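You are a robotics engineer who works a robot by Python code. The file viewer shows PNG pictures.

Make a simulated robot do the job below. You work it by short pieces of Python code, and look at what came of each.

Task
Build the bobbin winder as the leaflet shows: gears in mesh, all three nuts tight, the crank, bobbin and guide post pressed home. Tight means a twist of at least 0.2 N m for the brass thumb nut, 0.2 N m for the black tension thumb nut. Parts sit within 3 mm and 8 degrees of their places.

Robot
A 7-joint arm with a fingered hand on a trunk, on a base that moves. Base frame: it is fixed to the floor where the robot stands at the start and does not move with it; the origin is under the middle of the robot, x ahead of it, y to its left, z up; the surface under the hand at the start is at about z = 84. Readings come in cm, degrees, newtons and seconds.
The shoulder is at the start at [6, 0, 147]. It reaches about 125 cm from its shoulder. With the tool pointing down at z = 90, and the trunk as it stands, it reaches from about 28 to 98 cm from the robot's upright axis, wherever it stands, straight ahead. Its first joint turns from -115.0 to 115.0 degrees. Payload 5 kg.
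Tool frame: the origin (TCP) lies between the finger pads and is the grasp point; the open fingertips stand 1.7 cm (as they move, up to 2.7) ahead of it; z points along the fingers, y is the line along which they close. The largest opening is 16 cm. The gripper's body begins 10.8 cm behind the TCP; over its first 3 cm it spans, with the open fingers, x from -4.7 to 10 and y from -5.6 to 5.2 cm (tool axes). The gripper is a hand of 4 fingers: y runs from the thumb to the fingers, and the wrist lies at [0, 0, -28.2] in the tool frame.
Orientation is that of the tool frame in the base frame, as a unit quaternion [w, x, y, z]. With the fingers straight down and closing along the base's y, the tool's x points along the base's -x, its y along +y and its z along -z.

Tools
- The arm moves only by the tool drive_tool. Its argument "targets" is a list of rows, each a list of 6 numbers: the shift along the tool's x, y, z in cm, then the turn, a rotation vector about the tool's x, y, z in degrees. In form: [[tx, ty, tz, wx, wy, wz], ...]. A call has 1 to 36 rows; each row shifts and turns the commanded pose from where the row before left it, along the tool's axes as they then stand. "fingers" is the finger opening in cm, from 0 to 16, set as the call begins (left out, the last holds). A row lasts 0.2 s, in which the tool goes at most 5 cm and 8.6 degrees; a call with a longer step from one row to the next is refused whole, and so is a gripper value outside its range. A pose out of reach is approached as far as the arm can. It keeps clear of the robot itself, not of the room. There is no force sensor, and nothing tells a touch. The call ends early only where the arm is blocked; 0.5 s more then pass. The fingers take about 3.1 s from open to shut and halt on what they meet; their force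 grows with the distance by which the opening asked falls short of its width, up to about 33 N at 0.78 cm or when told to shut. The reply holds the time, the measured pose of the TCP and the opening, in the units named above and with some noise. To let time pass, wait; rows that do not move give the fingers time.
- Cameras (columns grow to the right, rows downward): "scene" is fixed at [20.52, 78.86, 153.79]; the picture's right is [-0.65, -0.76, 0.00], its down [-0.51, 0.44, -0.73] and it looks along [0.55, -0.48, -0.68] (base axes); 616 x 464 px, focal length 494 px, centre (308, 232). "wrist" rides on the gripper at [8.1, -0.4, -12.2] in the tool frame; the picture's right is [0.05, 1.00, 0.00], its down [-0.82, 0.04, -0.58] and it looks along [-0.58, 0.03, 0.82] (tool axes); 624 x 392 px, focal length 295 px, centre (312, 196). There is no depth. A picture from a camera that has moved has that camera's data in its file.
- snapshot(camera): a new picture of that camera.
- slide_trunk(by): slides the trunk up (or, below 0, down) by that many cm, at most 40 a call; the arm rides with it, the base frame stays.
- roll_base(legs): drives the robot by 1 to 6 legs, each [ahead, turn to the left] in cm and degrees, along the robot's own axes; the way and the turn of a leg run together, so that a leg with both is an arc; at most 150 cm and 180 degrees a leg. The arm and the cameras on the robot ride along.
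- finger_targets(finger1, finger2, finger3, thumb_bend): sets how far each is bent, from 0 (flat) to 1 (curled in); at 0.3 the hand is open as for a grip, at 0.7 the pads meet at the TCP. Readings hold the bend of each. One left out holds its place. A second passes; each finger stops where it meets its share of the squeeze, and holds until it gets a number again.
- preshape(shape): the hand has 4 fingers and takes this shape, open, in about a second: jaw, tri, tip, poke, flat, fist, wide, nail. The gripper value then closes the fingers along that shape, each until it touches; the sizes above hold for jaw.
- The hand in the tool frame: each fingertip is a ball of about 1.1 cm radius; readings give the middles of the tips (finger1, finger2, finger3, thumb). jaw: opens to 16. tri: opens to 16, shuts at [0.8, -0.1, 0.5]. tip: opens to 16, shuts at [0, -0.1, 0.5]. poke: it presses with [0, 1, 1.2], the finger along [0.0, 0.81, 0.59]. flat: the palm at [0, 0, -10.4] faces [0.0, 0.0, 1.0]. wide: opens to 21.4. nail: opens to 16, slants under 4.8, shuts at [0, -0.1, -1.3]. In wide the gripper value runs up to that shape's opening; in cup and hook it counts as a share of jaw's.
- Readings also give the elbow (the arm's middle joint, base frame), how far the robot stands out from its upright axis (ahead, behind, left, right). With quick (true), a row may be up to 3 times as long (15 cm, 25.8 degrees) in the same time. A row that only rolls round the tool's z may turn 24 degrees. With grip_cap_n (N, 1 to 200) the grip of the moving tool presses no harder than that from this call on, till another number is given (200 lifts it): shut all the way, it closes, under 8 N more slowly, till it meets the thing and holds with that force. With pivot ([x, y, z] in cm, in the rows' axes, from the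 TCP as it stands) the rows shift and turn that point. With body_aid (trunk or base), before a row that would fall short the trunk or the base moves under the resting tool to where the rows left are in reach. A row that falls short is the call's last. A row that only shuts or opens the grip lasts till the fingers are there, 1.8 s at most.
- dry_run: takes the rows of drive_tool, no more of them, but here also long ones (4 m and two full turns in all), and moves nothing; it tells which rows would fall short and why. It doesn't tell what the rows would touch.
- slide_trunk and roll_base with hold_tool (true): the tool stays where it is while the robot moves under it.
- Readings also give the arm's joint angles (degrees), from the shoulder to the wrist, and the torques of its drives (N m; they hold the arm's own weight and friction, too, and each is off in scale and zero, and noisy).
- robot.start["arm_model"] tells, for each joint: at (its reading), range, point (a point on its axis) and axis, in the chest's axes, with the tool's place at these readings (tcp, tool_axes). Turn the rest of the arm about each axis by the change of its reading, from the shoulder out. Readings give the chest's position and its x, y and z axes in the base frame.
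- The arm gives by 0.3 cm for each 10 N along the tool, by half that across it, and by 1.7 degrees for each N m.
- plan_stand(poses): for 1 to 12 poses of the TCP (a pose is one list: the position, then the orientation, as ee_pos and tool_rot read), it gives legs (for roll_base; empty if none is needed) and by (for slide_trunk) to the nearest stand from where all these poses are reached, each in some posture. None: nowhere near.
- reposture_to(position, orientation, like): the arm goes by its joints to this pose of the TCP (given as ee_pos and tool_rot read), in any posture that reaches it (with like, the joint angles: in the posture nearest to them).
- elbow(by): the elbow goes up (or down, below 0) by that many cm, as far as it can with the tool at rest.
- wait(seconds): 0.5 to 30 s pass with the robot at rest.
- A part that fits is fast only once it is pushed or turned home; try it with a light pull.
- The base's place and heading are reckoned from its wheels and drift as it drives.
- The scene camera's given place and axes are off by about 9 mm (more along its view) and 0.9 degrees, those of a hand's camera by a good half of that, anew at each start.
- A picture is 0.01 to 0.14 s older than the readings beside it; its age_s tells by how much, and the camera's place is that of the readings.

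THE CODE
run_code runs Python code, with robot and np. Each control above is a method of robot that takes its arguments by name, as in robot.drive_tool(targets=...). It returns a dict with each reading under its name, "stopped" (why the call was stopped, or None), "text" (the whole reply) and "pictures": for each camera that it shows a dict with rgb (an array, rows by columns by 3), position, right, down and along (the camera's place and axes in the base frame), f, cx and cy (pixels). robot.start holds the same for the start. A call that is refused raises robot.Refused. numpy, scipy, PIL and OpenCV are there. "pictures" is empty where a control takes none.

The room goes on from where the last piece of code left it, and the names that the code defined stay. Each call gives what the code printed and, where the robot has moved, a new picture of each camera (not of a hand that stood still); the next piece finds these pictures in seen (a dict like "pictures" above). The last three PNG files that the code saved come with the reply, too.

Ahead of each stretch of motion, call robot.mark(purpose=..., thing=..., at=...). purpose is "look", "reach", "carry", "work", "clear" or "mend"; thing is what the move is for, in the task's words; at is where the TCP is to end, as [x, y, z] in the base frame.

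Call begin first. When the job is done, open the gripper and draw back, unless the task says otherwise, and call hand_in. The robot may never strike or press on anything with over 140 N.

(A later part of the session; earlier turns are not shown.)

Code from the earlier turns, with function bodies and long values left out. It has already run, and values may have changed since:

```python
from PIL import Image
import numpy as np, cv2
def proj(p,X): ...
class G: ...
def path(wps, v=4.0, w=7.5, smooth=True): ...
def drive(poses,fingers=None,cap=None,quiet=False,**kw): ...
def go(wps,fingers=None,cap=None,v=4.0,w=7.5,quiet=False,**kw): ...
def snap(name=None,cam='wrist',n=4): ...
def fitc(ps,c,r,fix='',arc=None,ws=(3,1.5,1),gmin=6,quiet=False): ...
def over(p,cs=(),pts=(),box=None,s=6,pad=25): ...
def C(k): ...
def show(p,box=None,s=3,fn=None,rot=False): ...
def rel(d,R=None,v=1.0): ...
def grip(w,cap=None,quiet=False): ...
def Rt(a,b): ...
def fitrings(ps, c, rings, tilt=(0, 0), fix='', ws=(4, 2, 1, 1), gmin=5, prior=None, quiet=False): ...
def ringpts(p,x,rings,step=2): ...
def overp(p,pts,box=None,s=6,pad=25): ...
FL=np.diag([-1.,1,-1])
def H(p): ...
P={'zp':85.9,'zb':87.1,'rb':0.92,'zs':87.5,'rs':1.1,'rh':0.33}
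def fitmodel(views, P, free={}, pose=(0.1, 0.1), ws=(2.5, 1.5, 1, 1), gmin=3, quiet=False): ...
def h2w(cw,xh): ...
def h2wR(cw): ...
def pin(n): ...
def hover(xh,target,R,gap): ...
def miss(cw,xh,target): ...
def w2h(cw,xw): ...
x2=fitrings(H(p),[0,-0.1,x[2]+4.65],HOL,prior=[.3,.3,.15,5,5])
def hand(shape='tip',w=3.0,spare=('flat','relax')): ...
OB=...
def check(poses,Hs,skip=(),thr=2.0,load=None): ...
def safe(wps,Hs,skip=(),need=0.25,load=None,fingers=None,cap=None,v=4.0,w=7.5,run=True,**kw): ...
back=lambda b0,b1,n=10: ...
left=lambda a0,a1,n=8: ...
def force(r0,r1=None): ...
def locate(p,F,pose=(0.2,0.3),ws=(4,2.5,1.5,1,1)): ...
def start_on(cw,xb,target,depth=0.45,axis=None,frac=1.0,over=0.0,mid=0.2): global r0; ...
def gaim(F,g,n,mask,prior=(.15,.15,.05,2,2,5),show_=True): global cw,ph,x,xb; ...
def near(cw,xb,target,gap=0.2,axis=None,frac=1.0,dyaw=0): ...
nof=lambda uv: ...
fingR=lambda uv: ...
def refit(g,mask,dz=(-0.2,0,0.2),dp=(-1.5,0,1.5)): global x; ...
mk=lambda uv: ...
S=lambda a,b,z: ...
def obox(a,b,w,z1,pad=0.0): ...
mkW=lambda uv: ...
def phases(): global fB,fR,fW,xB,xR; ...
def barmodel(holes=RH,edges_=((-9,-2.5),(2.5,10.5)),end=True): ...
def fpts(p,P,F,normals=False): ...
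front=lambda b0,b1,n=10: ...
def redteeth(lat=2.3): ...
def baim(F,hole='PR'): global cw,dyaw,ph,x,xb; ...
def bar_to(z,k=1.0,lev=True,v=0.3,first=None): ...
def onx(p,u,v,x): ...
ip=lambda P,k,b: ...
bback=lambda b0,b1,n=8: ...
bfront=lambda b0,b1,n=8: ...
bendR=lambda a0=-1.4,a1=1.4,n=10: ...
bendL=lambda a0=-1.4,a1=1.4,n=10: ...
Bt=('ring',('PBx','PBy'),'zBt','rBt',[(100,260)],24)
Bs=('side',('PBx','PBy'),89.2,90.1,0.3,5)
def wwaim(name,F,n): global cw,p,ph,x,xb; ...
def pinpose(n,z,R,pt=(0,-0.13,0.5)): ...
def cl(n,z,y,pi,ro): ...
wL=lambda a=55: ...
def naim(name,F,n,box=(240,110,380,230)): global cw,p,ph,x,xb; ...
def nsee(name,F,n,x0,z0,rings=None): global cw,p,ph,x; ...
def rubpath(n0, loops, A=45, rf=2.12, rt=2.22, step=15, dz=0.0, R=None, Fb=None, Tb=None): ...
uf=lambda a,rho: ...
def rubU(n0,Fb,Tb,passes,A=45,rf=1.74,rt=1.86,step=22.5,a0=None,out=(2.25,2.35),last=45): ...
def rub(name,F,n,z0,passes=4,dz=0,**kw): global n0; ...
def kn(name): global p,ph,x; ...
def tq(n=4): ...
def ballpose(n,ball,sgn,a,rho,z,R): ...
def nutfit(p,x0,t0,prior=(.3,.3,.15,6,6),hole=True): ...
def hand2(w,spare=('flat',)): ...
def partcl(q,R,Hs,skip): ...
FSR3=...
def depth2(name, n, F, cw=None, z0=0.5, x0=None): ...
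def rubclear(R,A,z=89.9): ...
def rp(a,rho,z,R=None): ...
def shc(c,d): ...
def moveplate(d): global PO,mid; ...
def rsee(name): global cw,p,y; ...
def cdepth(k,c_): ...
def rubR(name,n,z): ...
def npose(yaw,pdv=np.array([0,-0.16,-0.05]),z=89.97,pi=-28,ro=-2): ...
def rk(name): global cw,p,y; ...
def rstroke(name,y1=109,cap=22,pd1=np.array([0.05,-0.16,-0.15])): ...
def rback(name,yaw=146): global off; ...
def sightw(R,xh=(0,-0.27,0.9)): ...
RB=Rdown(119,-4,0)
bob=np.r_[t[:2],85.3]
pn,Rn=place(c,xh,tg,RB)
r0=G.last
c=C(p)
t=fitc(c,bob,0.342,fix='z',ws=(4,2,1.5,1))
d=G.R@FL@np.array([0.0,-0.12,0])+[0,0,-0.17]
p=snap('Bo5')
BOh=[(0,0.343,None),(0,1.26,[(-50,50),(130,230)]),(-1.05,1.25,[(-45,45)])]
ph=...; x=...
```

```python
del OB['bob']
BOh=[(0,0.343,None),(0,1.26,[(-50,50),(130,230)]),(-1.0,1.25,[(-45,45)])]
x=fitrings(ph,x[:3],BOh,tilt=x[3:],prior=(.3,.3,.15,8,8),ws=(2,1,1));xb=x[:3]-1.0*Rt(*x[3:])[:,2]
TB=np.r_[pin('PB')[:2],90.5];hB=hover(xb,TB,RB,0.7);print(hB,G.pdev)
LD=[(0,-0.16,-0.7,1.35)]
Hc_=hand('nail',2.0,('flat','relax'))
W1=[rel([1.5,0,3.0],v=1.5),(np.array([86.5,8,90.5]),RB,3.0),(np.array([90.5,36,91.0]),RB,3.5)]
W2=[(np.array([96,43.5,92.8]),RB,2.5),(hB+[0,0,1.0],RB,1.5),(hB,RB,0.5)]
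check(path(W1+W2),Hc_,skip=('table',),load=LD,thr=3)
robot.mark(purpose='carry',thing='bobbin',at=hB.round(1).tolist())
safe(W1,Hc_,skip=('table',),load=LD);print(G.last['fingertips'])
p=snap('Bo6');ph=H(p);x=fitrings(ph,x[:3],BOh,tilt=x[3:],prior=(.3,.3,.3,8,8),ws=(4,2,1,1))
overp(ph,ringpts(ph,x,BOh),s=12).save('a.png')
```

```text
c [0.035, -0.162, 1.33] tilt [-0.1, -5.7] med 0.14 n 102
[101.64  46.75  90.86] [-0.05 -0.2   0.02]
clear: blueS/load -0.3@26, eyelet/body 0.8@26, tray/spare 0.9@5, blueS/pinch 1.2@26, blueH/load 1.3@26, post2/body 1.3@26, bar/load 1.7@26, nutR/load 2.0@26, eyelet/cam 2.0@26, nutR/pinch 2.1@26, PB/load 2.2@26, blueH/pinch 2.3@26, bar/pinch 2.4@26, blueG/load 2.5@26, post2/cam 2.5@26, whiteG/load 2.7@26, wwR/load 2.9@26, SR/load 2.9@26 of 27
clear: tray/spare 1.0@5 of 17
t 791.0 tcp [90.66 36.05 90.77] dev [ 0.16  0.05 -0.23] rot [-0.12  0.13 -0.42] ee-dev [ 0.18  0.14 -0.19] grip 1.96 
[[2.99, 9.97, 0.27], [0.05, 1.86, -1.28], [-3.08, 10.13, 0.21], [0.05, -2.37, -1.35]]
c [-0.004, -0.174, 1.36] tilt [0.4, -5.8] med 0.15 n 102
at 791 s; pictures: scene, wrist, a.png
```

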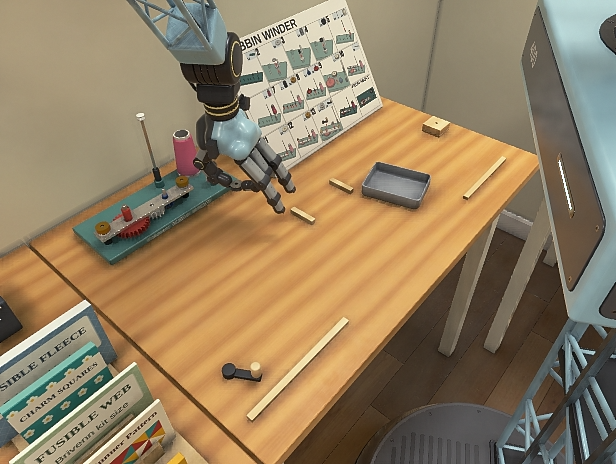

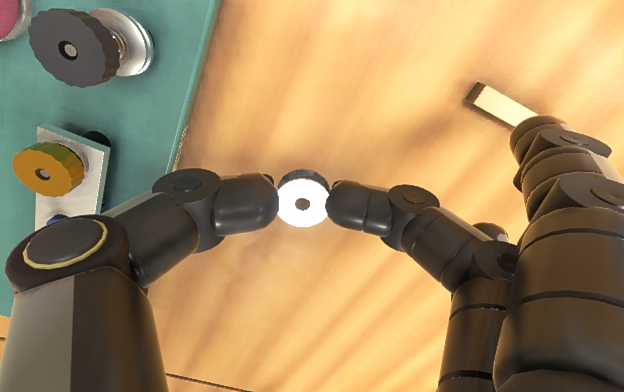

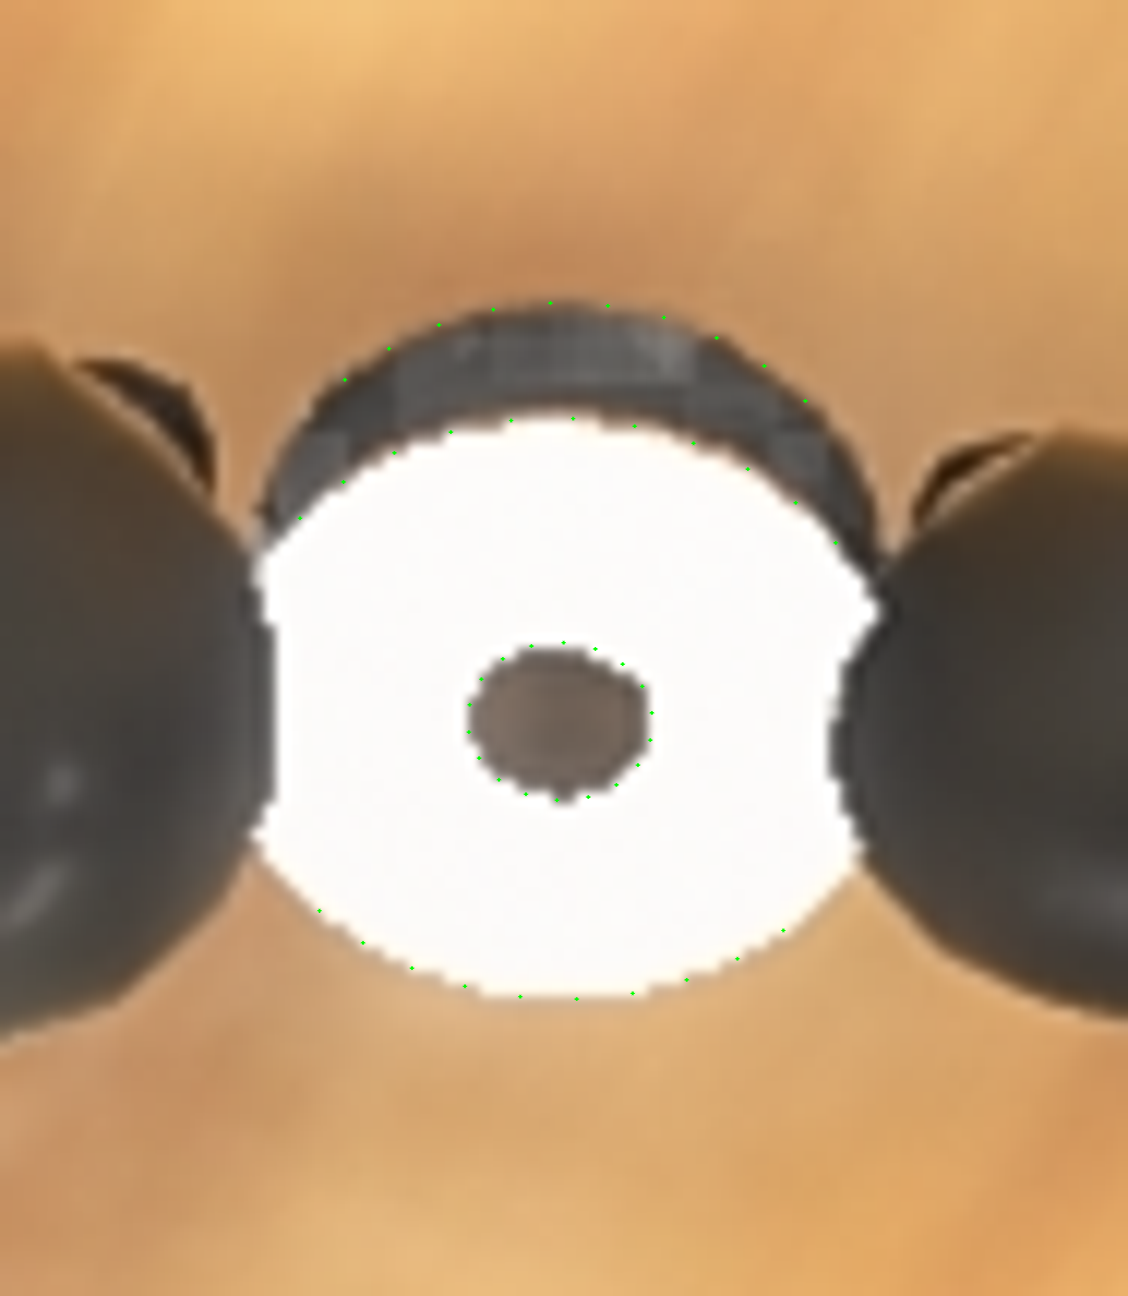

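```python
x=np.array([0.03,-0.17,1.33,0.1,-5.0]);xb=x[:3]-1.0*Rt(*x[3:])[:,2]
G.pdev=np.array([0.1,0.03,-0.12]);hB=hover(xb,TB,RB,0.75)
W2=[(np.array([96,43.5,92.8]),RB,2.5),(hB+[0,0,1.0],RB,1.5),(hB,RB,0.5)]
safe(W2,Hc_,skip=('table',('blueS','load')),load=LD)
p=snap('Bo7');c=C(p)
overp(c,fpts(c,P,FSR3),box=(100,0,520,392),s=3.5).save('a.png')
```

```text
clear: eyelet/body 0.8@11, blueS/pinch 1.2@11, post2/body 1.3@11, blueH/load 1.4@11, nutR/load 1.8@11, bar/load 1.9@11 of 12
t 793.9 tcp [101.8   46.56  90.88] dev [ 0.31  0.05 -0.17] rot [-0.08  0.06 -0.32] ee-dev [ 0.21  0.12 -0.11] grip 1.95
at 794 s; pictures: scene, wrist, a.png
```

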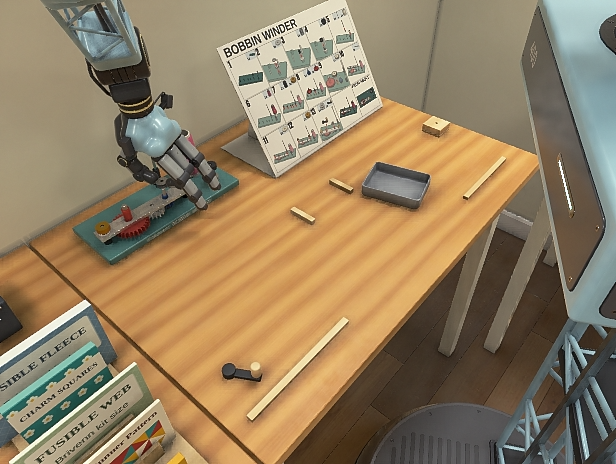

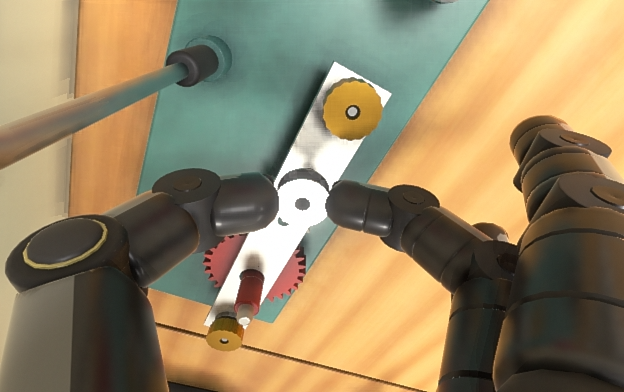

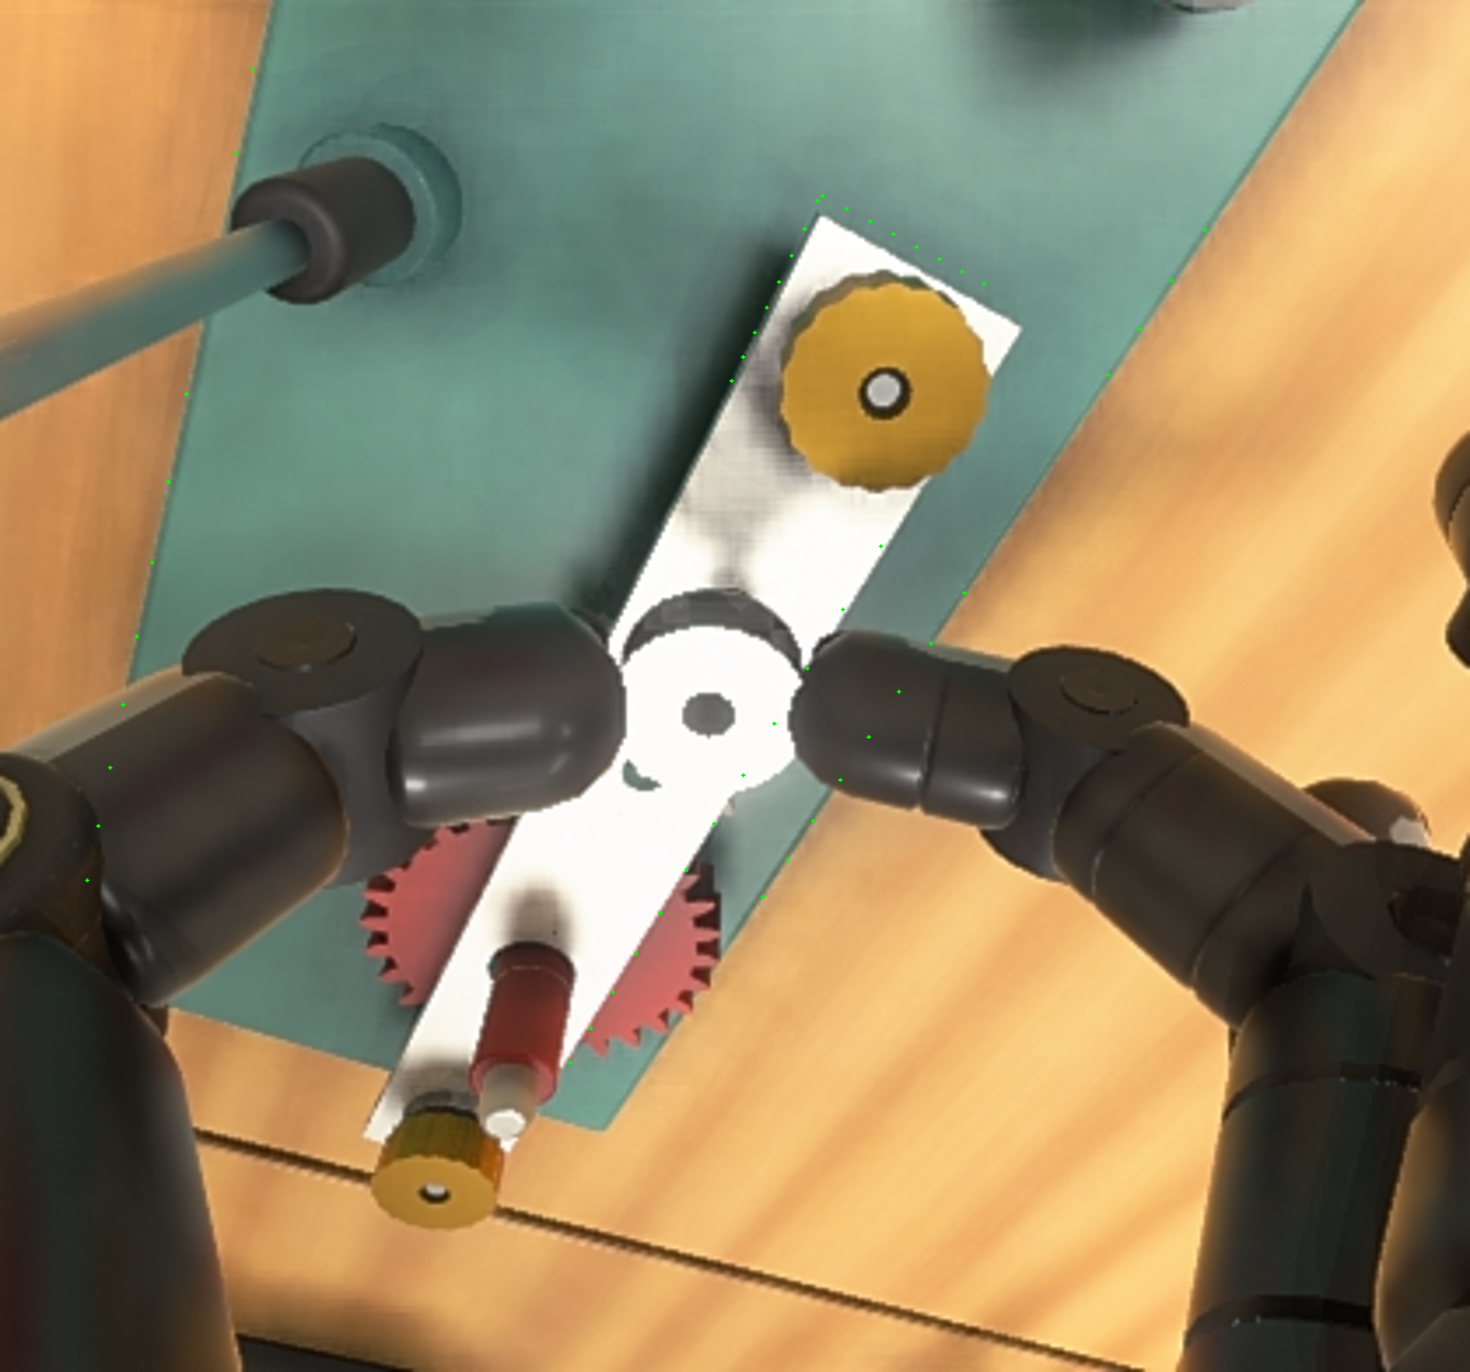

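```python
P['zN']=90.2;P['nRx'],P['nRy']=P['SRx'],P['SRy'];P['Btx'],P['Bty']=P['PBx'],P['PBy'];P['zRt']=91.9;P['rRt']=0.37;P['Rtx'],P['Rty']=P['Rhx'],P['Rhy']
SRt=('ring',('SRx','SRy'),'SRz',0.21,None,24);NRh=('ring',('SRx','SRy'),'zN',0.335,None,24)
BtF=('ring',('Btx','Bty'),'zBt','rBt',[(90,270)],24);RtF=('ring',('Rtx','Rty'),'zRt','rRt',None,24)
SLh=('ring',('SLx','SLy'),'zN',0.335,None,24)
FBo=[SRt,NRh,bendR(-1.3,1.3,10),bback(-1.3,5,12),bfront(-1.3,-0.6,3),bfront(2.6,4.6,6),bfront(10.5,16,8),bback(11.5,18,8),front(-4,5,12),front(13,20,8),back(-4,1.5,6),back(5,10,6),left(-4,-1,5),SLh,RtF]
Fn5=FSR3+[NRh,SRt,BtF]
vs=[(C(G.views['n5c']),Fn5),(C(G.views['n6b']),Fn5),(C(G.views['s0']),Fn5),(c,FBo)]
Q,cws=fitmodel(vs,P,free={'Btx':.1,'Bty':.1,'zBt':.1,'zN':.1,'Rtx':.1,'Rty':.1,'zRt':.1,'rRt':.05,'bEr':0.1},pose=(0.3,0.3),ws=(6,4,2.5,1.5,1,1))
print(P['PBx'],P['PBy'])
overp(cws[3],fpts(cws[3],Q,FBo),box=(120,30,460,370),s=4.5).save('a.png')
overp(cws[1],fpts(cws[1],Q,Fn5),box=(200,100,400,320),s=6).save('b.png')
```

```text
{'Btx': (np.float64(101.671), np.float64(0.009)), 'Bty': (np.float64(46.954), np.float64(0.034)), 'zBt': (np.float64(90.345), np.float64(0.061)), 'zN': (np.float64(90.21), np.float64(0.011)), 'Rtx': (np.float64(100.437), np.float64(0.03)), 'Rty': (np.float64(55.952), np.float64(0.078)), 'zRt': (np.float64(91.938), np.float64(0.057)), 'rRt': (np.float64(0.368), np.float64(0.009)), 'bEr': (np.float64(-1.345), np.float64(0.005))}
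view [0.092, -0.13, -0.017, 0.031, -0.116, 0.214] sd [0.01, 0.02, 0.01, 0.09, 0.05, 0.03]
view [0.135, -0.12, 0.051, -0.011, -0.012, 0.281] sd [0.02, 0.02, 0.01, 0.07, 0.06, 0.03]
view [0.117, -0.152, -0.111, -0.135, -0.084, 0.326] sd [0.02, 0.02, 0.01, 0.07, 0.06, 0.04]
view [0.175, -0.062, -0.006, -0.04, 0.252, 0.309] sd [0.02, 0.01, 0.02, 0.05, 0.05, 0.03]
101.44608338664146 47.132425724936056
at 794 s; pictures: a.png, b.png
```

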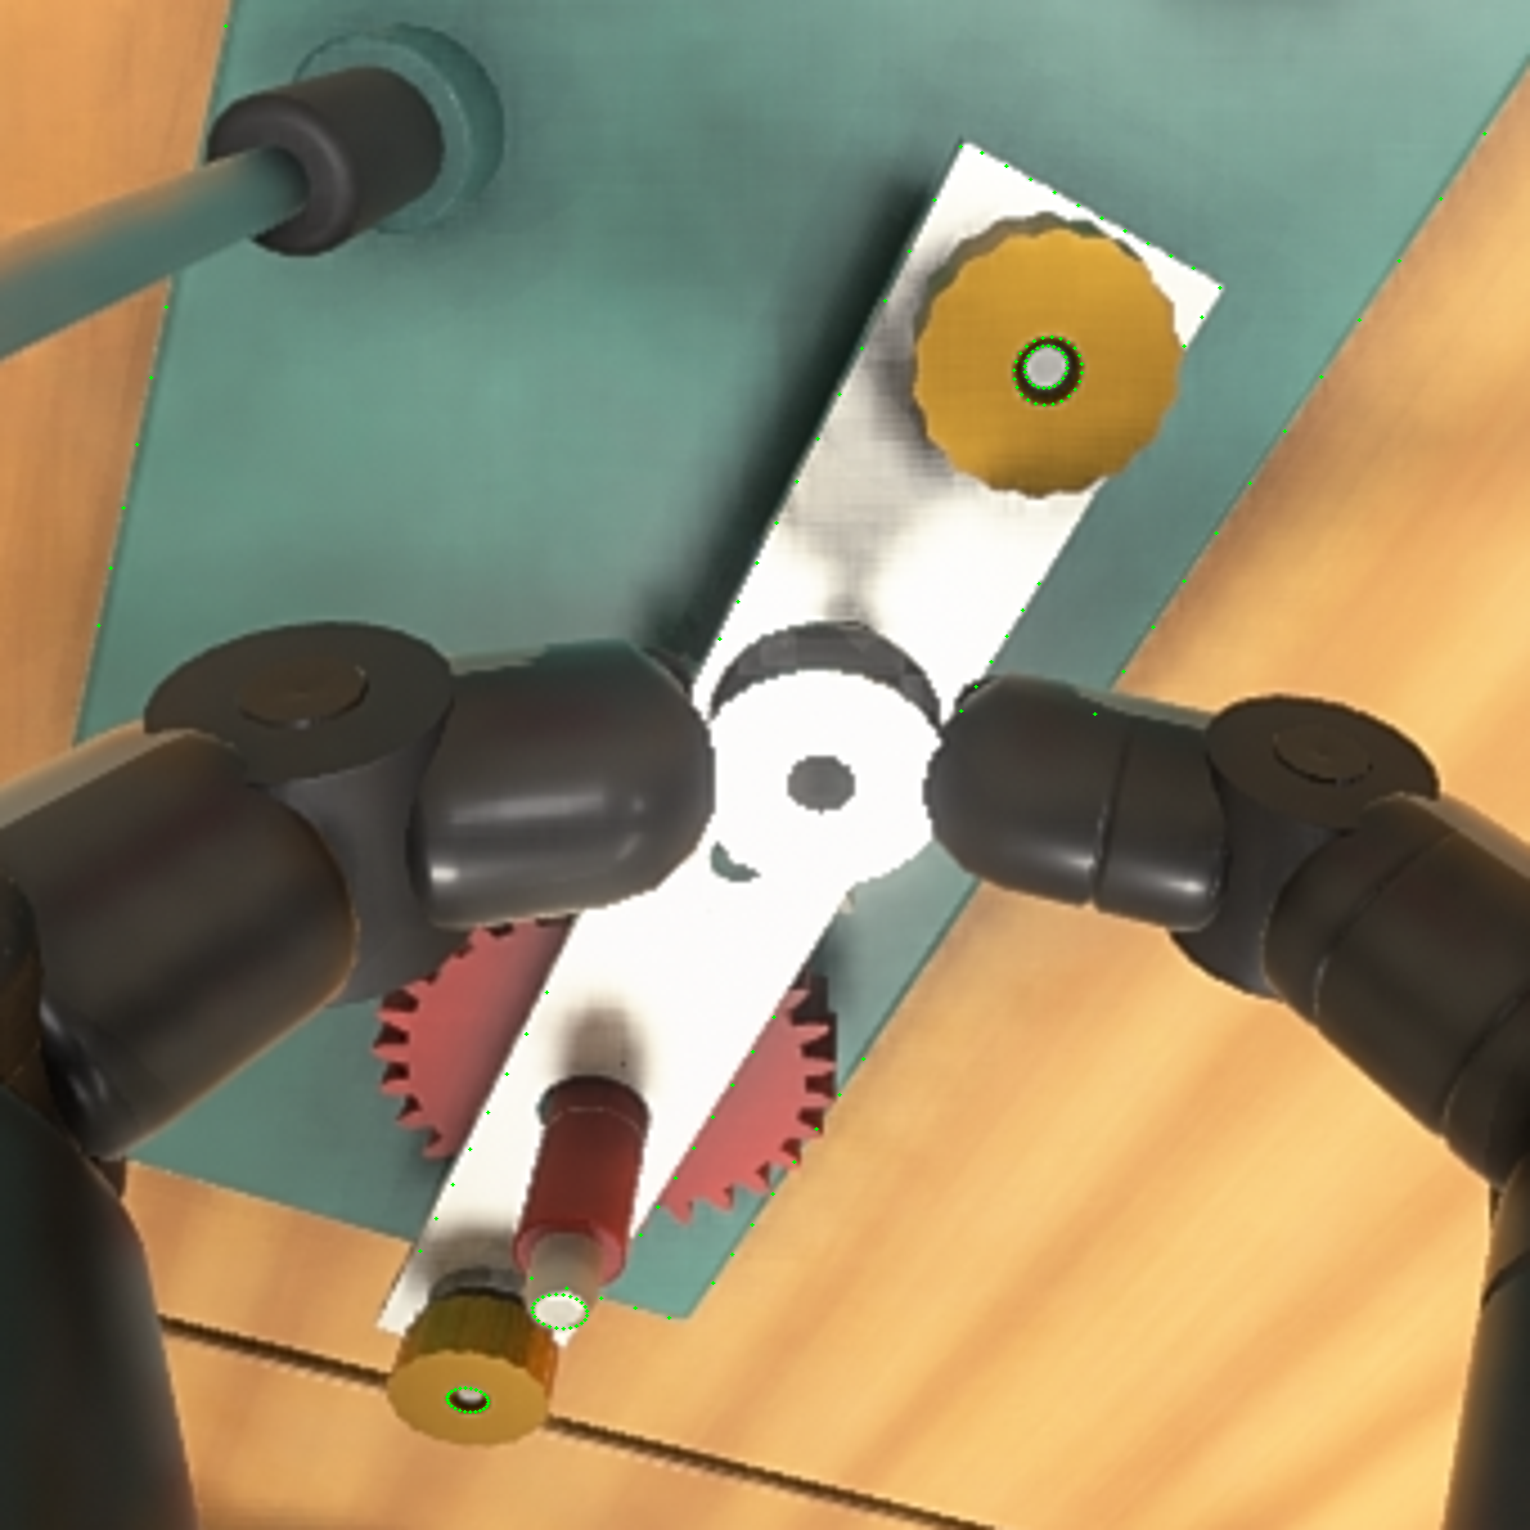

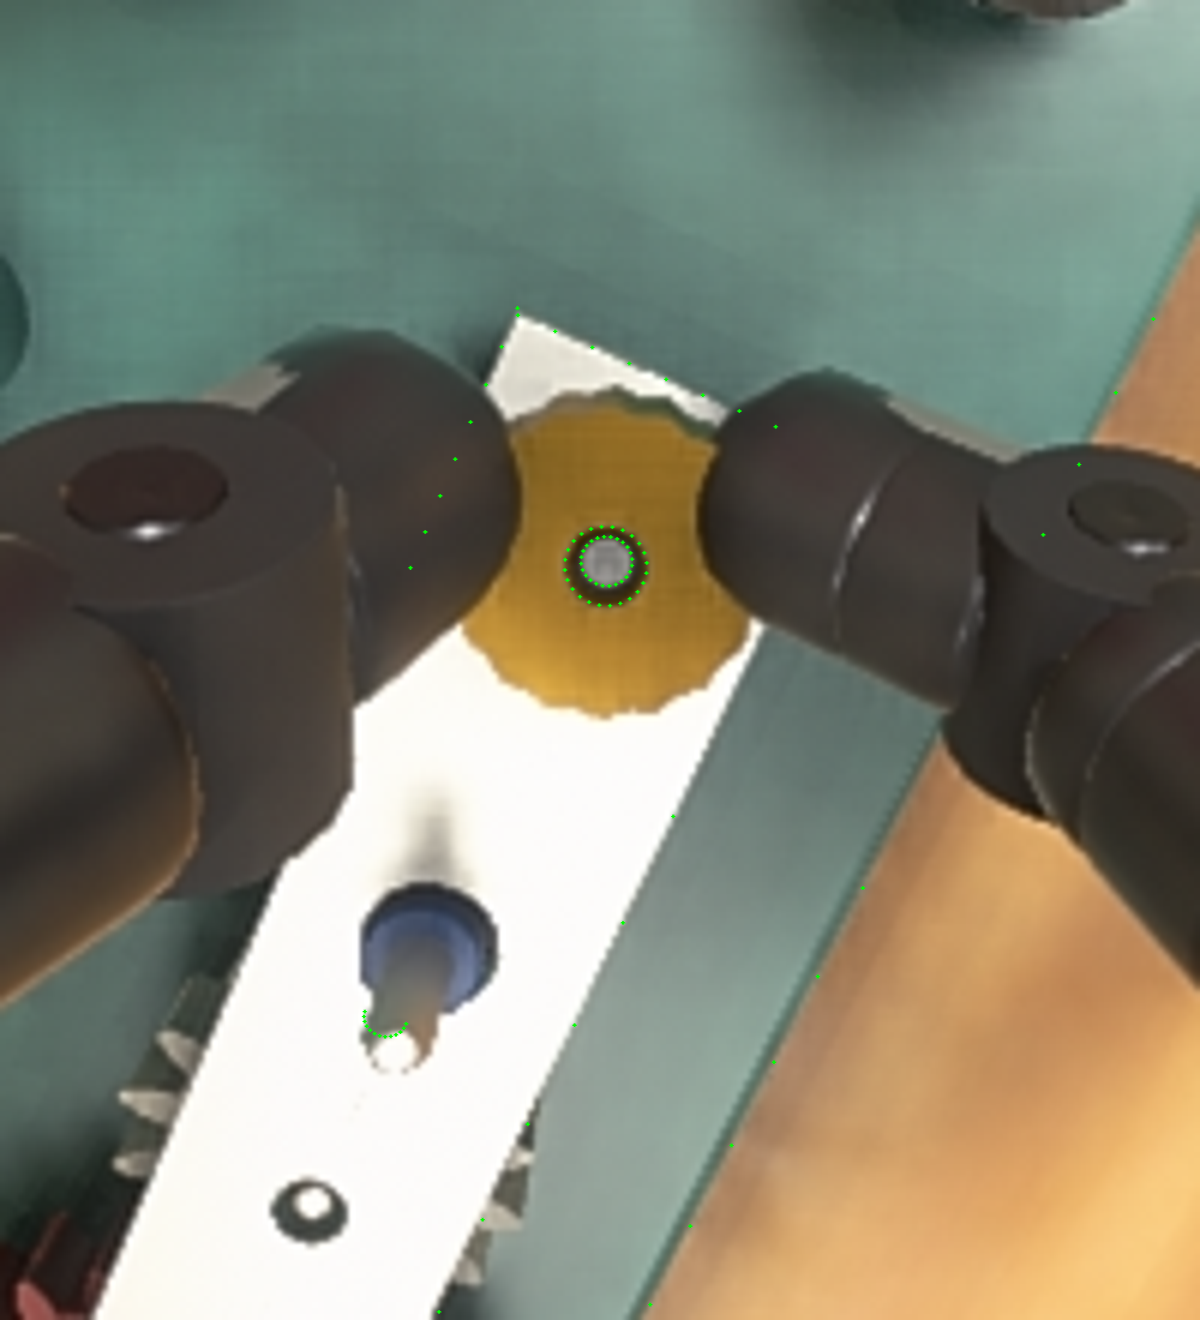

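```python
for k in('bEr','zN','Rtx','Rty','zRt'):P[k]=Q[k]
Fn5=FSR3+[NRh,SRt]
_,cws=fitmodel([(v[0],Fn5) for v in vs[:3]]+[vs[3]],P,pose=(0.3,0.3),ws=(6,4,2.5,1.5,1,1),quiet=True)
W=Image.new('RGB',(1800,900))
for i,cc in enumerate(cws[:3]):
    t=fitc(cc,TB,0.19,fix='z',ws=(1.5,1,1),arc=[(-100,100)]);h=fitc(cc,np.r_[TB[:2],88.92],0.55,fix='z',ws=(1.5,1,1),arc=[(-100,100)])
    u,v=map(int,proj(cc,TB));W.paste(over(cc,[t,h,np.r_[t[:2],90.25,0.3]],box=(u-20,v-40,u+20,v+20),s=15),(600*i,0))
W.save('a.png')
cw=cws[3];ph=H(p);x=fitrings(ph,x[:3],[(0,0.335,None),(0,1.27,[(-50,50)]),(-1.0,1.25,[(-45,45)])],tilt=x[3:],prior=(.1,.1,.03,3,3),ws=(2,1,1));xb=x[:3]-1.0*Rt(*x[3:])[:,2]
miss(cw,xb,TB);print(h2wR(cw)@Rt(*x[3:])[:,2])
```

```text
c [101.454, 47.091, 90.5] r 0.178 med 0.11 n 41
c [101.473, 47.144, 88.92] r 0.577 med 0.19 n 41
c [101.458, 47.084, 90.5] r 0.170 med 0.10 n 41
c [101.435, 47.169, 88.92] r 0.608 med 0.22 n 41
c [101.45, 47.057, 90.5] r 0.166 med 0.13 n 41
c [101.429, 47.198, 88.92] r 0.651 med 0.33 n 41
c [-0.067, -0.182, 1.441] tilt [0.2, -3.4] med 0.16 n 81
gap 0.83 miss at meeting [ 0.34 -0.13] pdev [ 0.4  -0.04 -0.16]
[0.   0.01 1.  ]
at 794 s; pictures: a.png
```

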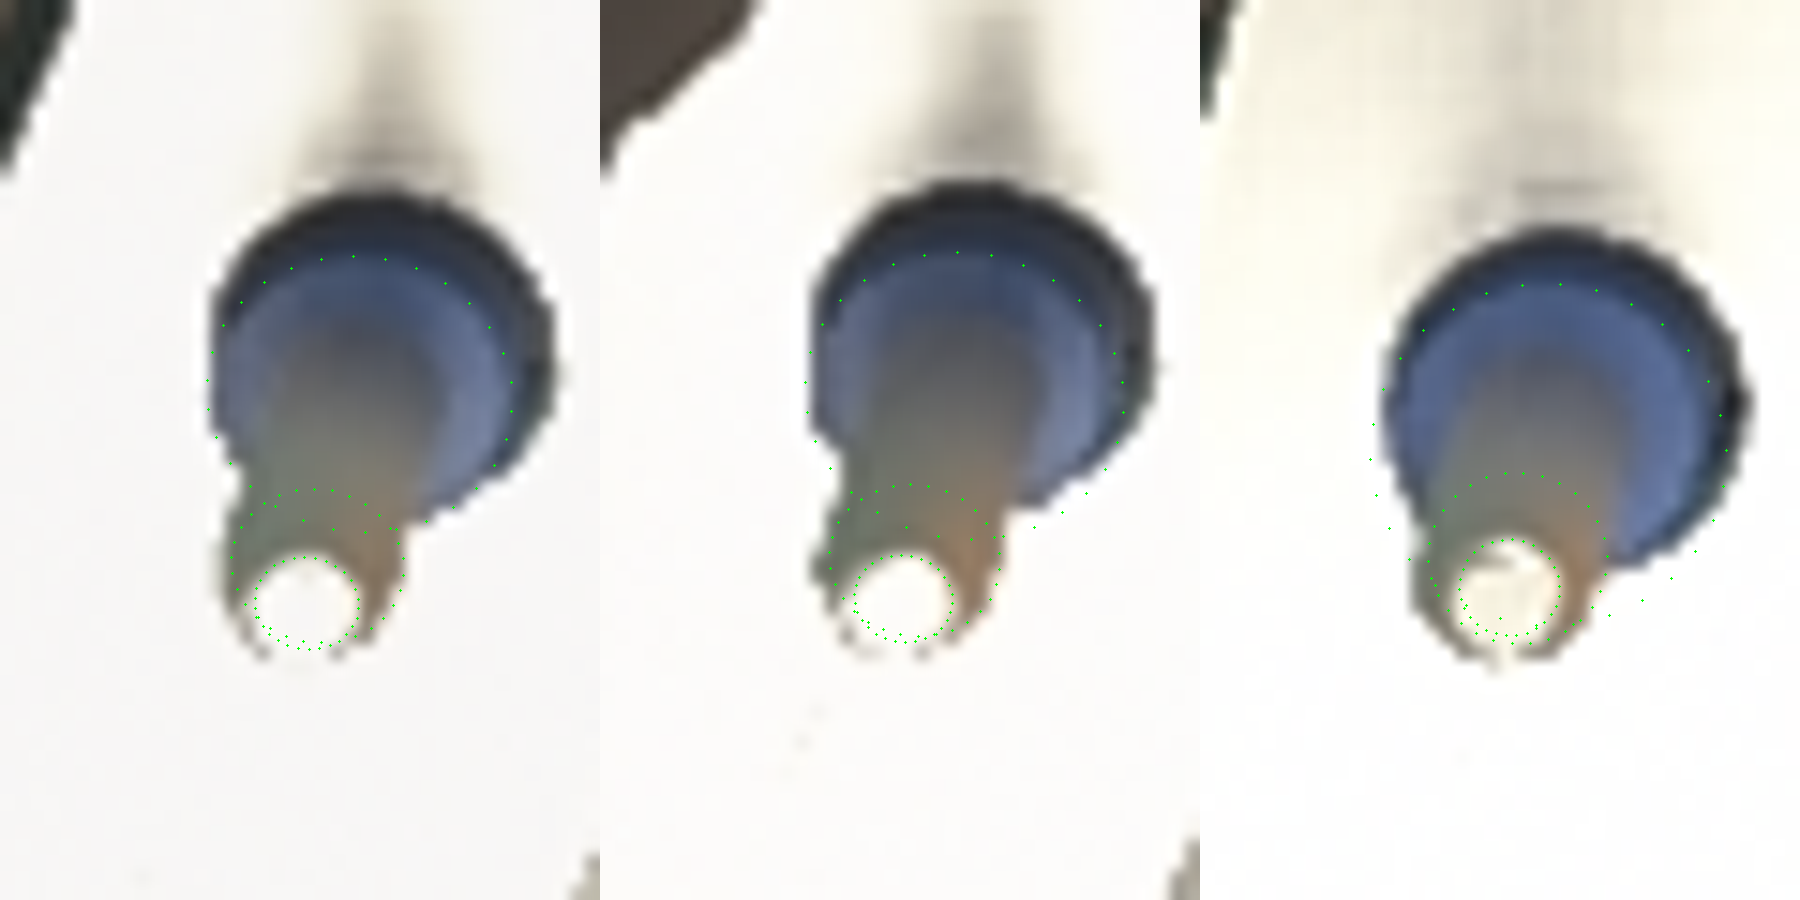

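```python
TB=np.array([101.455,47.10,90.5]);x=np.array([0.02,-0.172,1.33,0.1,-4.8]);xb=x[:3]-1.0*Rt(*x[3:])[:,2]
miss(cw,xb,TB);near(cw,xb,TB,gap=0.22)
def baim(name,box=(240,130,370,250)):
    global p,cw,ph,x2
    p=snap(name);cw=locate(p,FBo,pose=(0.3,0.3),ws=(6,4,2.5,1.5,1,1));ph=H(p)
    x2=fitrings(ph,x[:3],[(0,0.335,None),(0,1.27,[(-50,50)]),(-1.0,1.25,[(-45,45)])],tilt=x[3:],prior=(.1,.1,.01,3,3),ws=(3,2,1,1))
    miss(cw,xb,TB);print('axis',h2wR(cw)@Rt(*x2[3:])[:,2],'top',h2w(cw,x2[:3])-TB,'tips',G.last['fingertips'][1],G.last['fingertips'][3])
    overp(cw,np.r_[fpts(cw,P,FBo),[h2w(cw,q) for q in ringpts(ph,x2,BOh)],[TB]],box=box,s=9).save('a.png')
baim('Bo8')
```

```text
gap 0.71 miss at meeting [ 0.31 -0.07] pdev [ 0.4  -0.04 -0.16]
t 795.1 tcp [101.3   46.82  90.53] dev [ 0.27 -0.01 -0.03] rot [-0.03  0.1  -0.17] ee-dev [ 0.28  0.06 -0.19] grip 1.95 
view [0.116, -0.032, -0.107, -0.093, 0.168, 0.158] sd [0.01, 0.01, 0.01, 0.04, 0.05, 0.03]
c [-0.102, -0.185, 1.487] tilt [-0.2, -2.8] med 0.18 n 81
gap 0.24 miss at meeting [-0.07 -0.02] pdev [ 0.33 -0.07 -0.14]
axis [-0.01  0.02  1.  ] top [ 0.08 -0.25  1.41] tips [0.05, 1.86, -1.28] [0.05, -2.37, -1.35]
at 795 s; pictures: scene, wrist, a.png
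```

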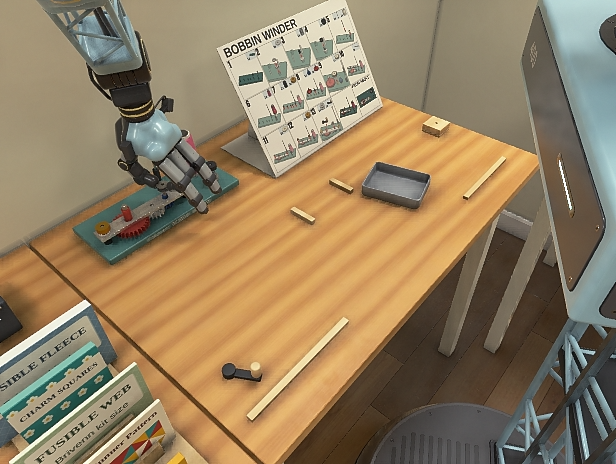

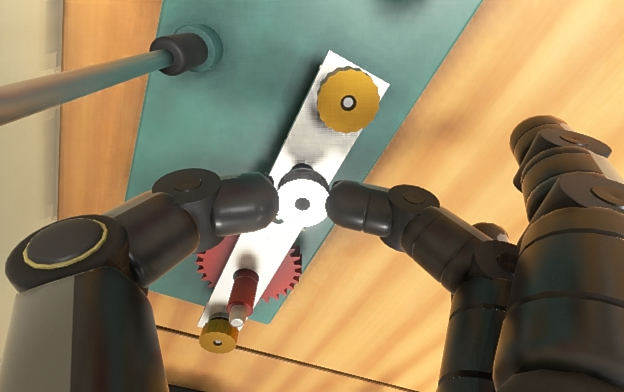

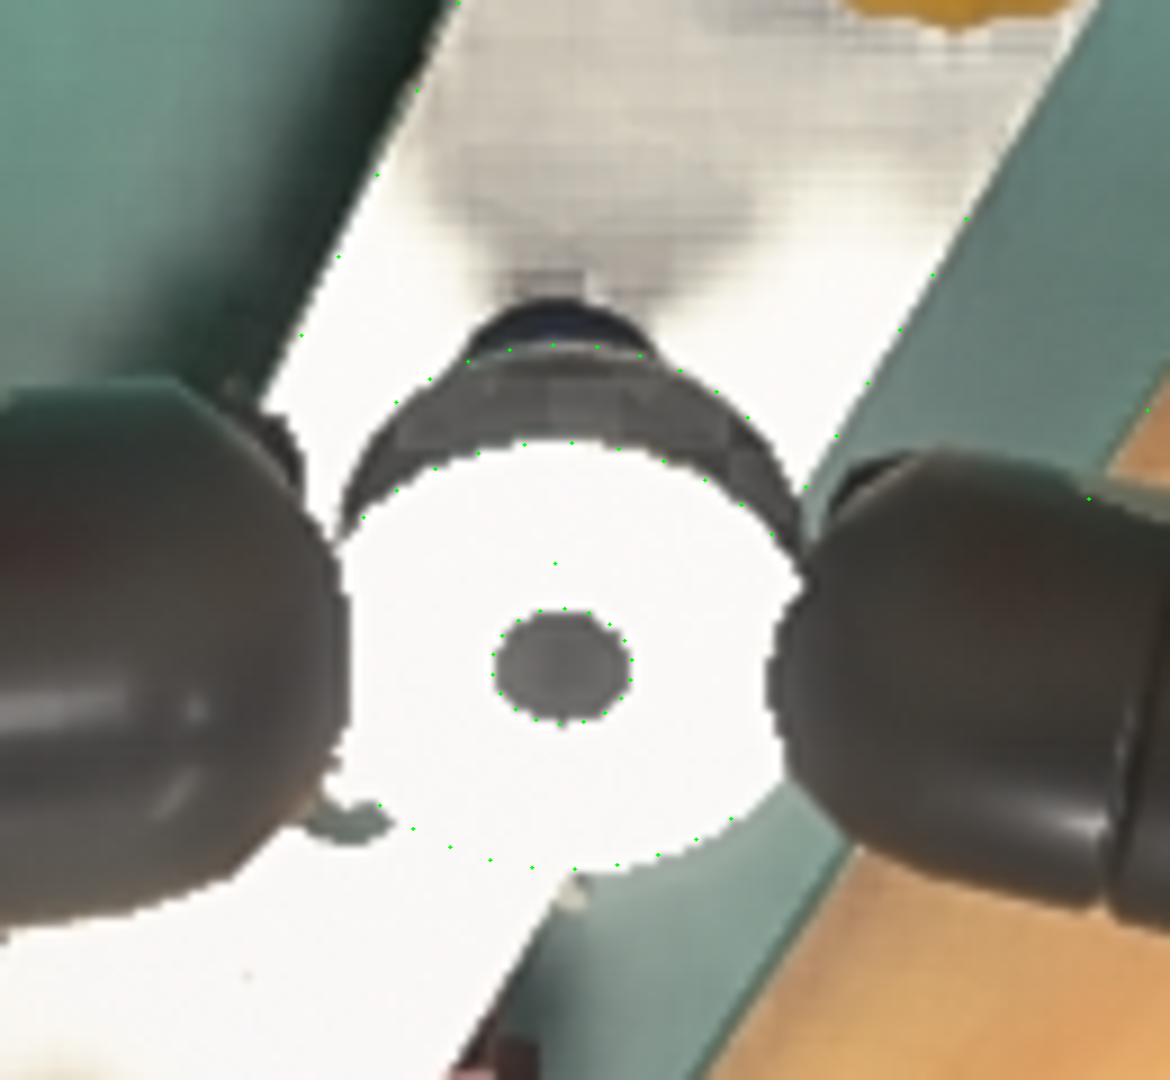

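```python
start_on(cw,xb,TB,depth=0.5,mid=0.1);baim('Bo9')
```

```text
t 797.0 tcp [101.28  47.11  89.56] dev [ 0.25  0.13 -0.25] rot [-0.09  0.12 -0.19] ee-dev [ 0.21  0.26 -0.12] grip 1.95 
force [-1.4  0.3  2.6]
view [0.11, -0.053, 0.076, -0.06, 0.165, 0.19] sd [0.01, 0.01, 0.01, 0.04, 0.04, 0.03]
c [-0.063, -0.205, 1.419] tilt [2.0, -2.8] med 0.19 n 77
gap -0.53 miss at meeting [ 0.13 -0.16] pdev [ 0.3   0.05 -0.17]
axis [0.03 0.04 1.  ] top [0.05 0.06 0.56] tips [0.05, 1.86, -1.28] [0.05, -2.37, -1.35]
at 797 s; pictures: scene, wrist, a.png
```

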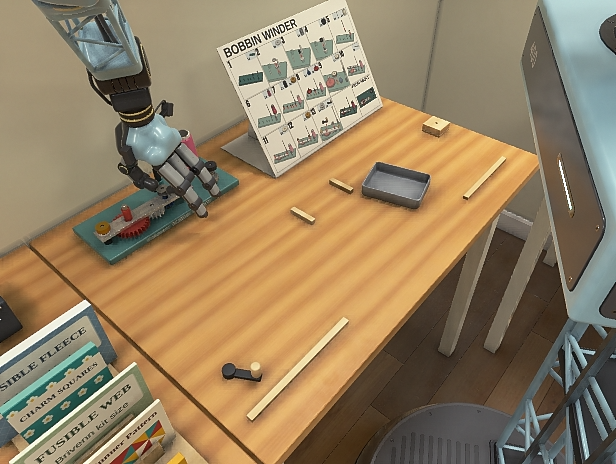

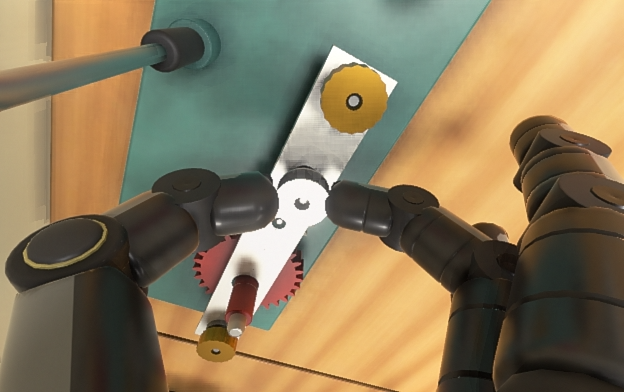

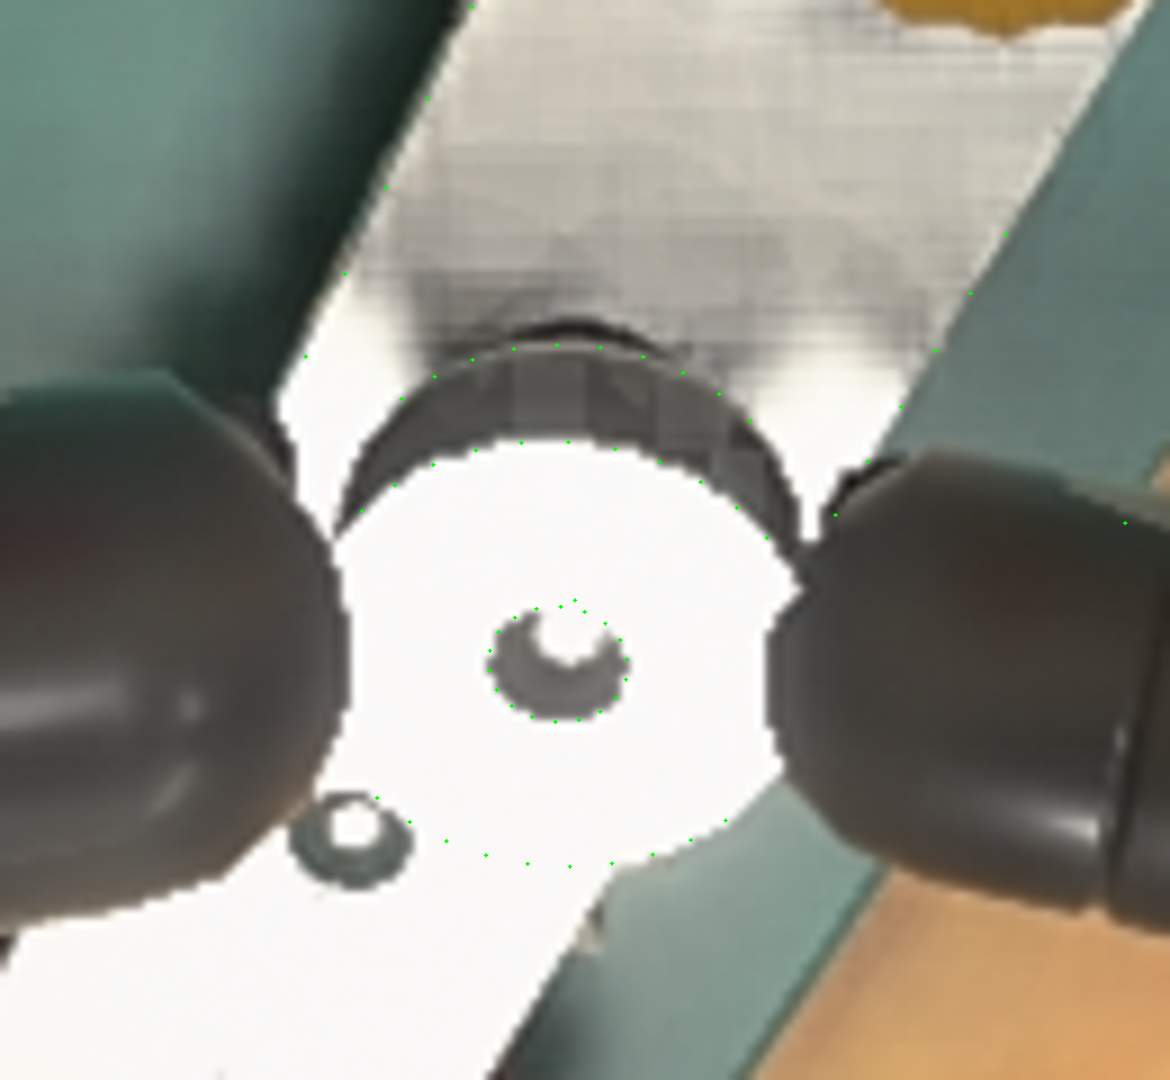

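```python
robot.mark(purpose='work',thing='bobbin',at=(G.p+[0,0,-1.0]).round(1).tolist())
go([rel([-0.03,-0.07,-0.95],v=0.2)]);print(force(r0));baim('Bo10')
```

```text
t 798.6 tcp [101.4   47.07  88.67] dev [ 0.39  0.16 -0.19] rot [-0.1   0.11 -0.26] ee-dev [ 0.34  0.16 -0.09] grip 1.99 
[-0.6  0.7 -2.5]
view [0.006, -0.127, 0.056, -0.057, 0.158, 0.262] sd [0.01, 0.01, 0.01, 0.04, 0.04, 0.03]
c [0.056, -0.216, 1.334] tilt [1.9, -2.4] med 0.29 n 79
gap -1.45 miss at meeting [ 0.41 -0.75] pdev [ 0.34  0.   -0.13]
axis [0.02 0.04 1.  ] top [ 0.01  0.05 -0.45] tips [0.05, 1.8, -1.35] [0.05, -2.37, -1.35]
at 799 s; pictures: scene, wrist, a.png
```

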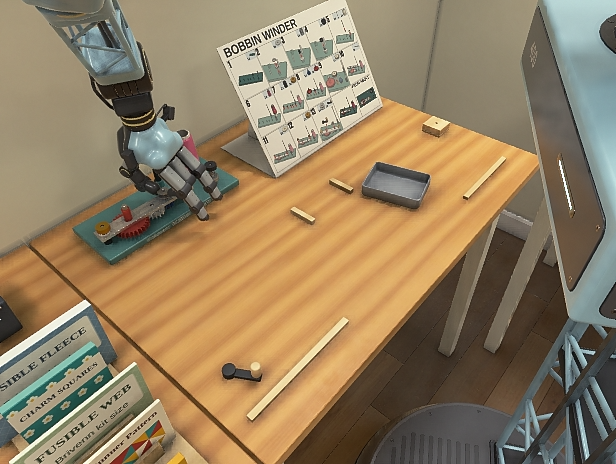

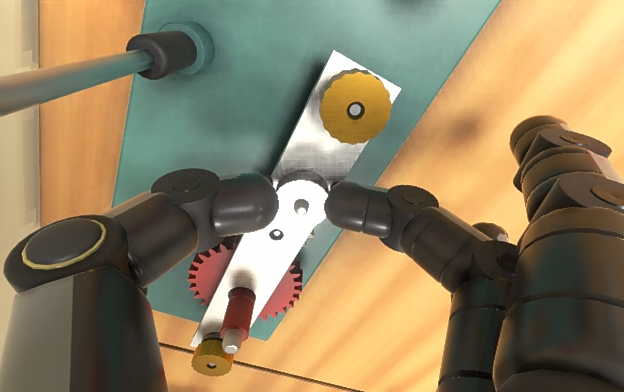

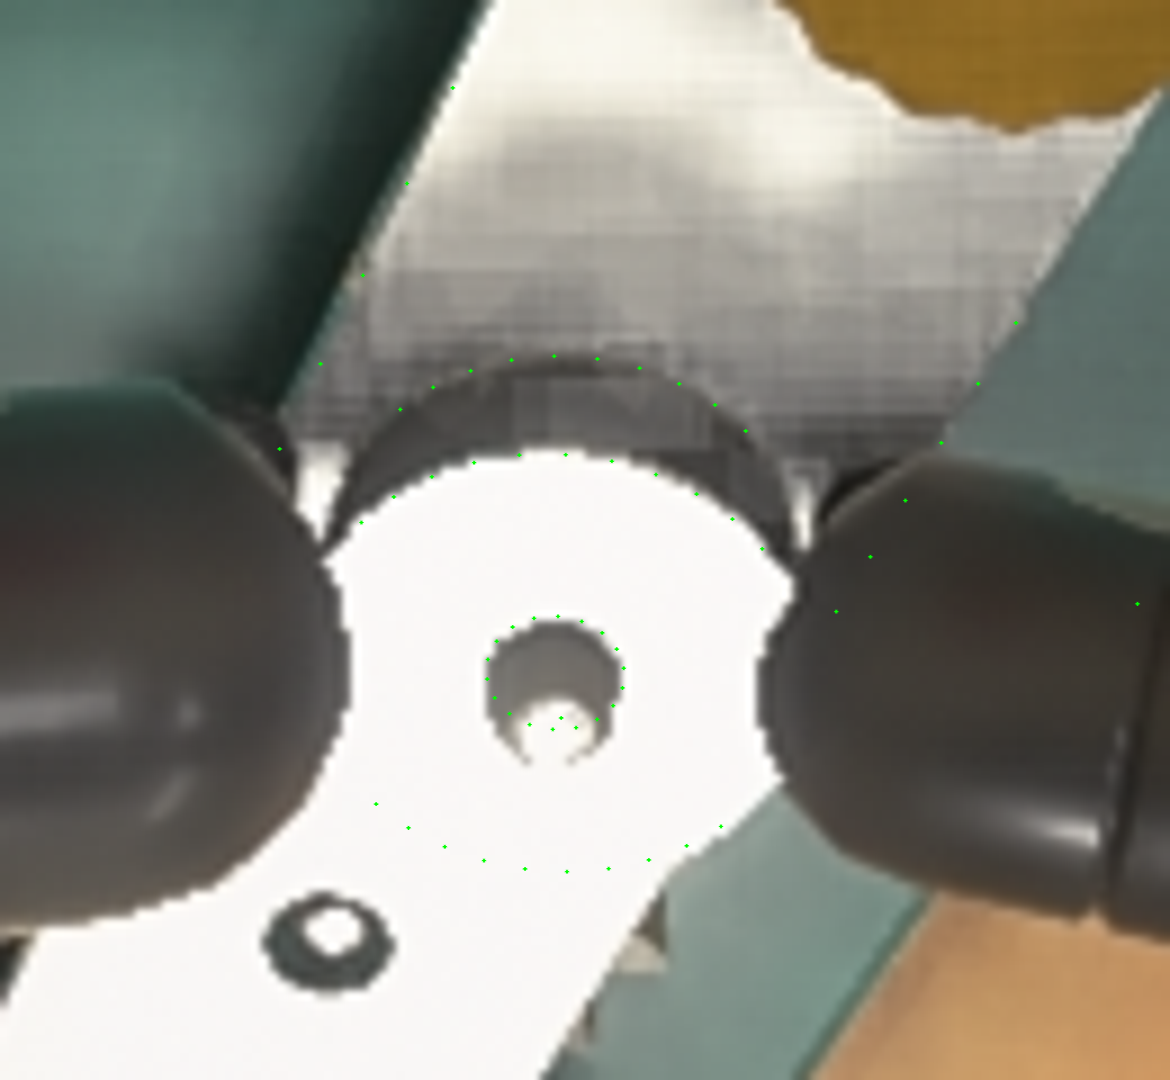

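```python
r1=G.last
drive([(G.p.copy(),G.R.copy())]*2,fingers=0,cap=15,quiet=True);print(G.last['grip_width'],G.last['fingertips'],force(r0))
go([rel([0.0,0.0,-0.5],v=0.17)]);print(force(r0));baim('Bo11')
```

```text
1.85 [[2.98, 9.46, 0.46], [0.02, 1.78, -1.18], [-2.99, 9.69, 0.37], [-0.02, -2.29, -1.42]] [-1.1  0.5 -1. ]
t 800.6 tcp [101.31  46.99  88.51] dev [0.3  0.08 0.15] rot [-0.08  0.14 -0.21] ee-dev [0.19 0.2  0.2 ] grip 1.92 
[-1.8  1.5 -8. ]
view [0.029, -0.059, 0.092, -0.088, 0.053, 0.26] sd [0.01, 0.01, 0.01, 0.04, 0.04, 0.03]
c [0.115, -0.187, 1.334] tilt [0.8, -2.8] med 0.31 n 79
gap -1.58 miss at meeting [ 0.4  -0.83] pdev [ 0.29 -0.01  0.24]
axis [0.01 0.03 1.  ] top [-0.09  0.07 -0.58] tips [-0.02, 1.79, -1.31] [-0.03, -2.28, -1.49]
at 801 s; pictures: scene, wrist, a.png
```

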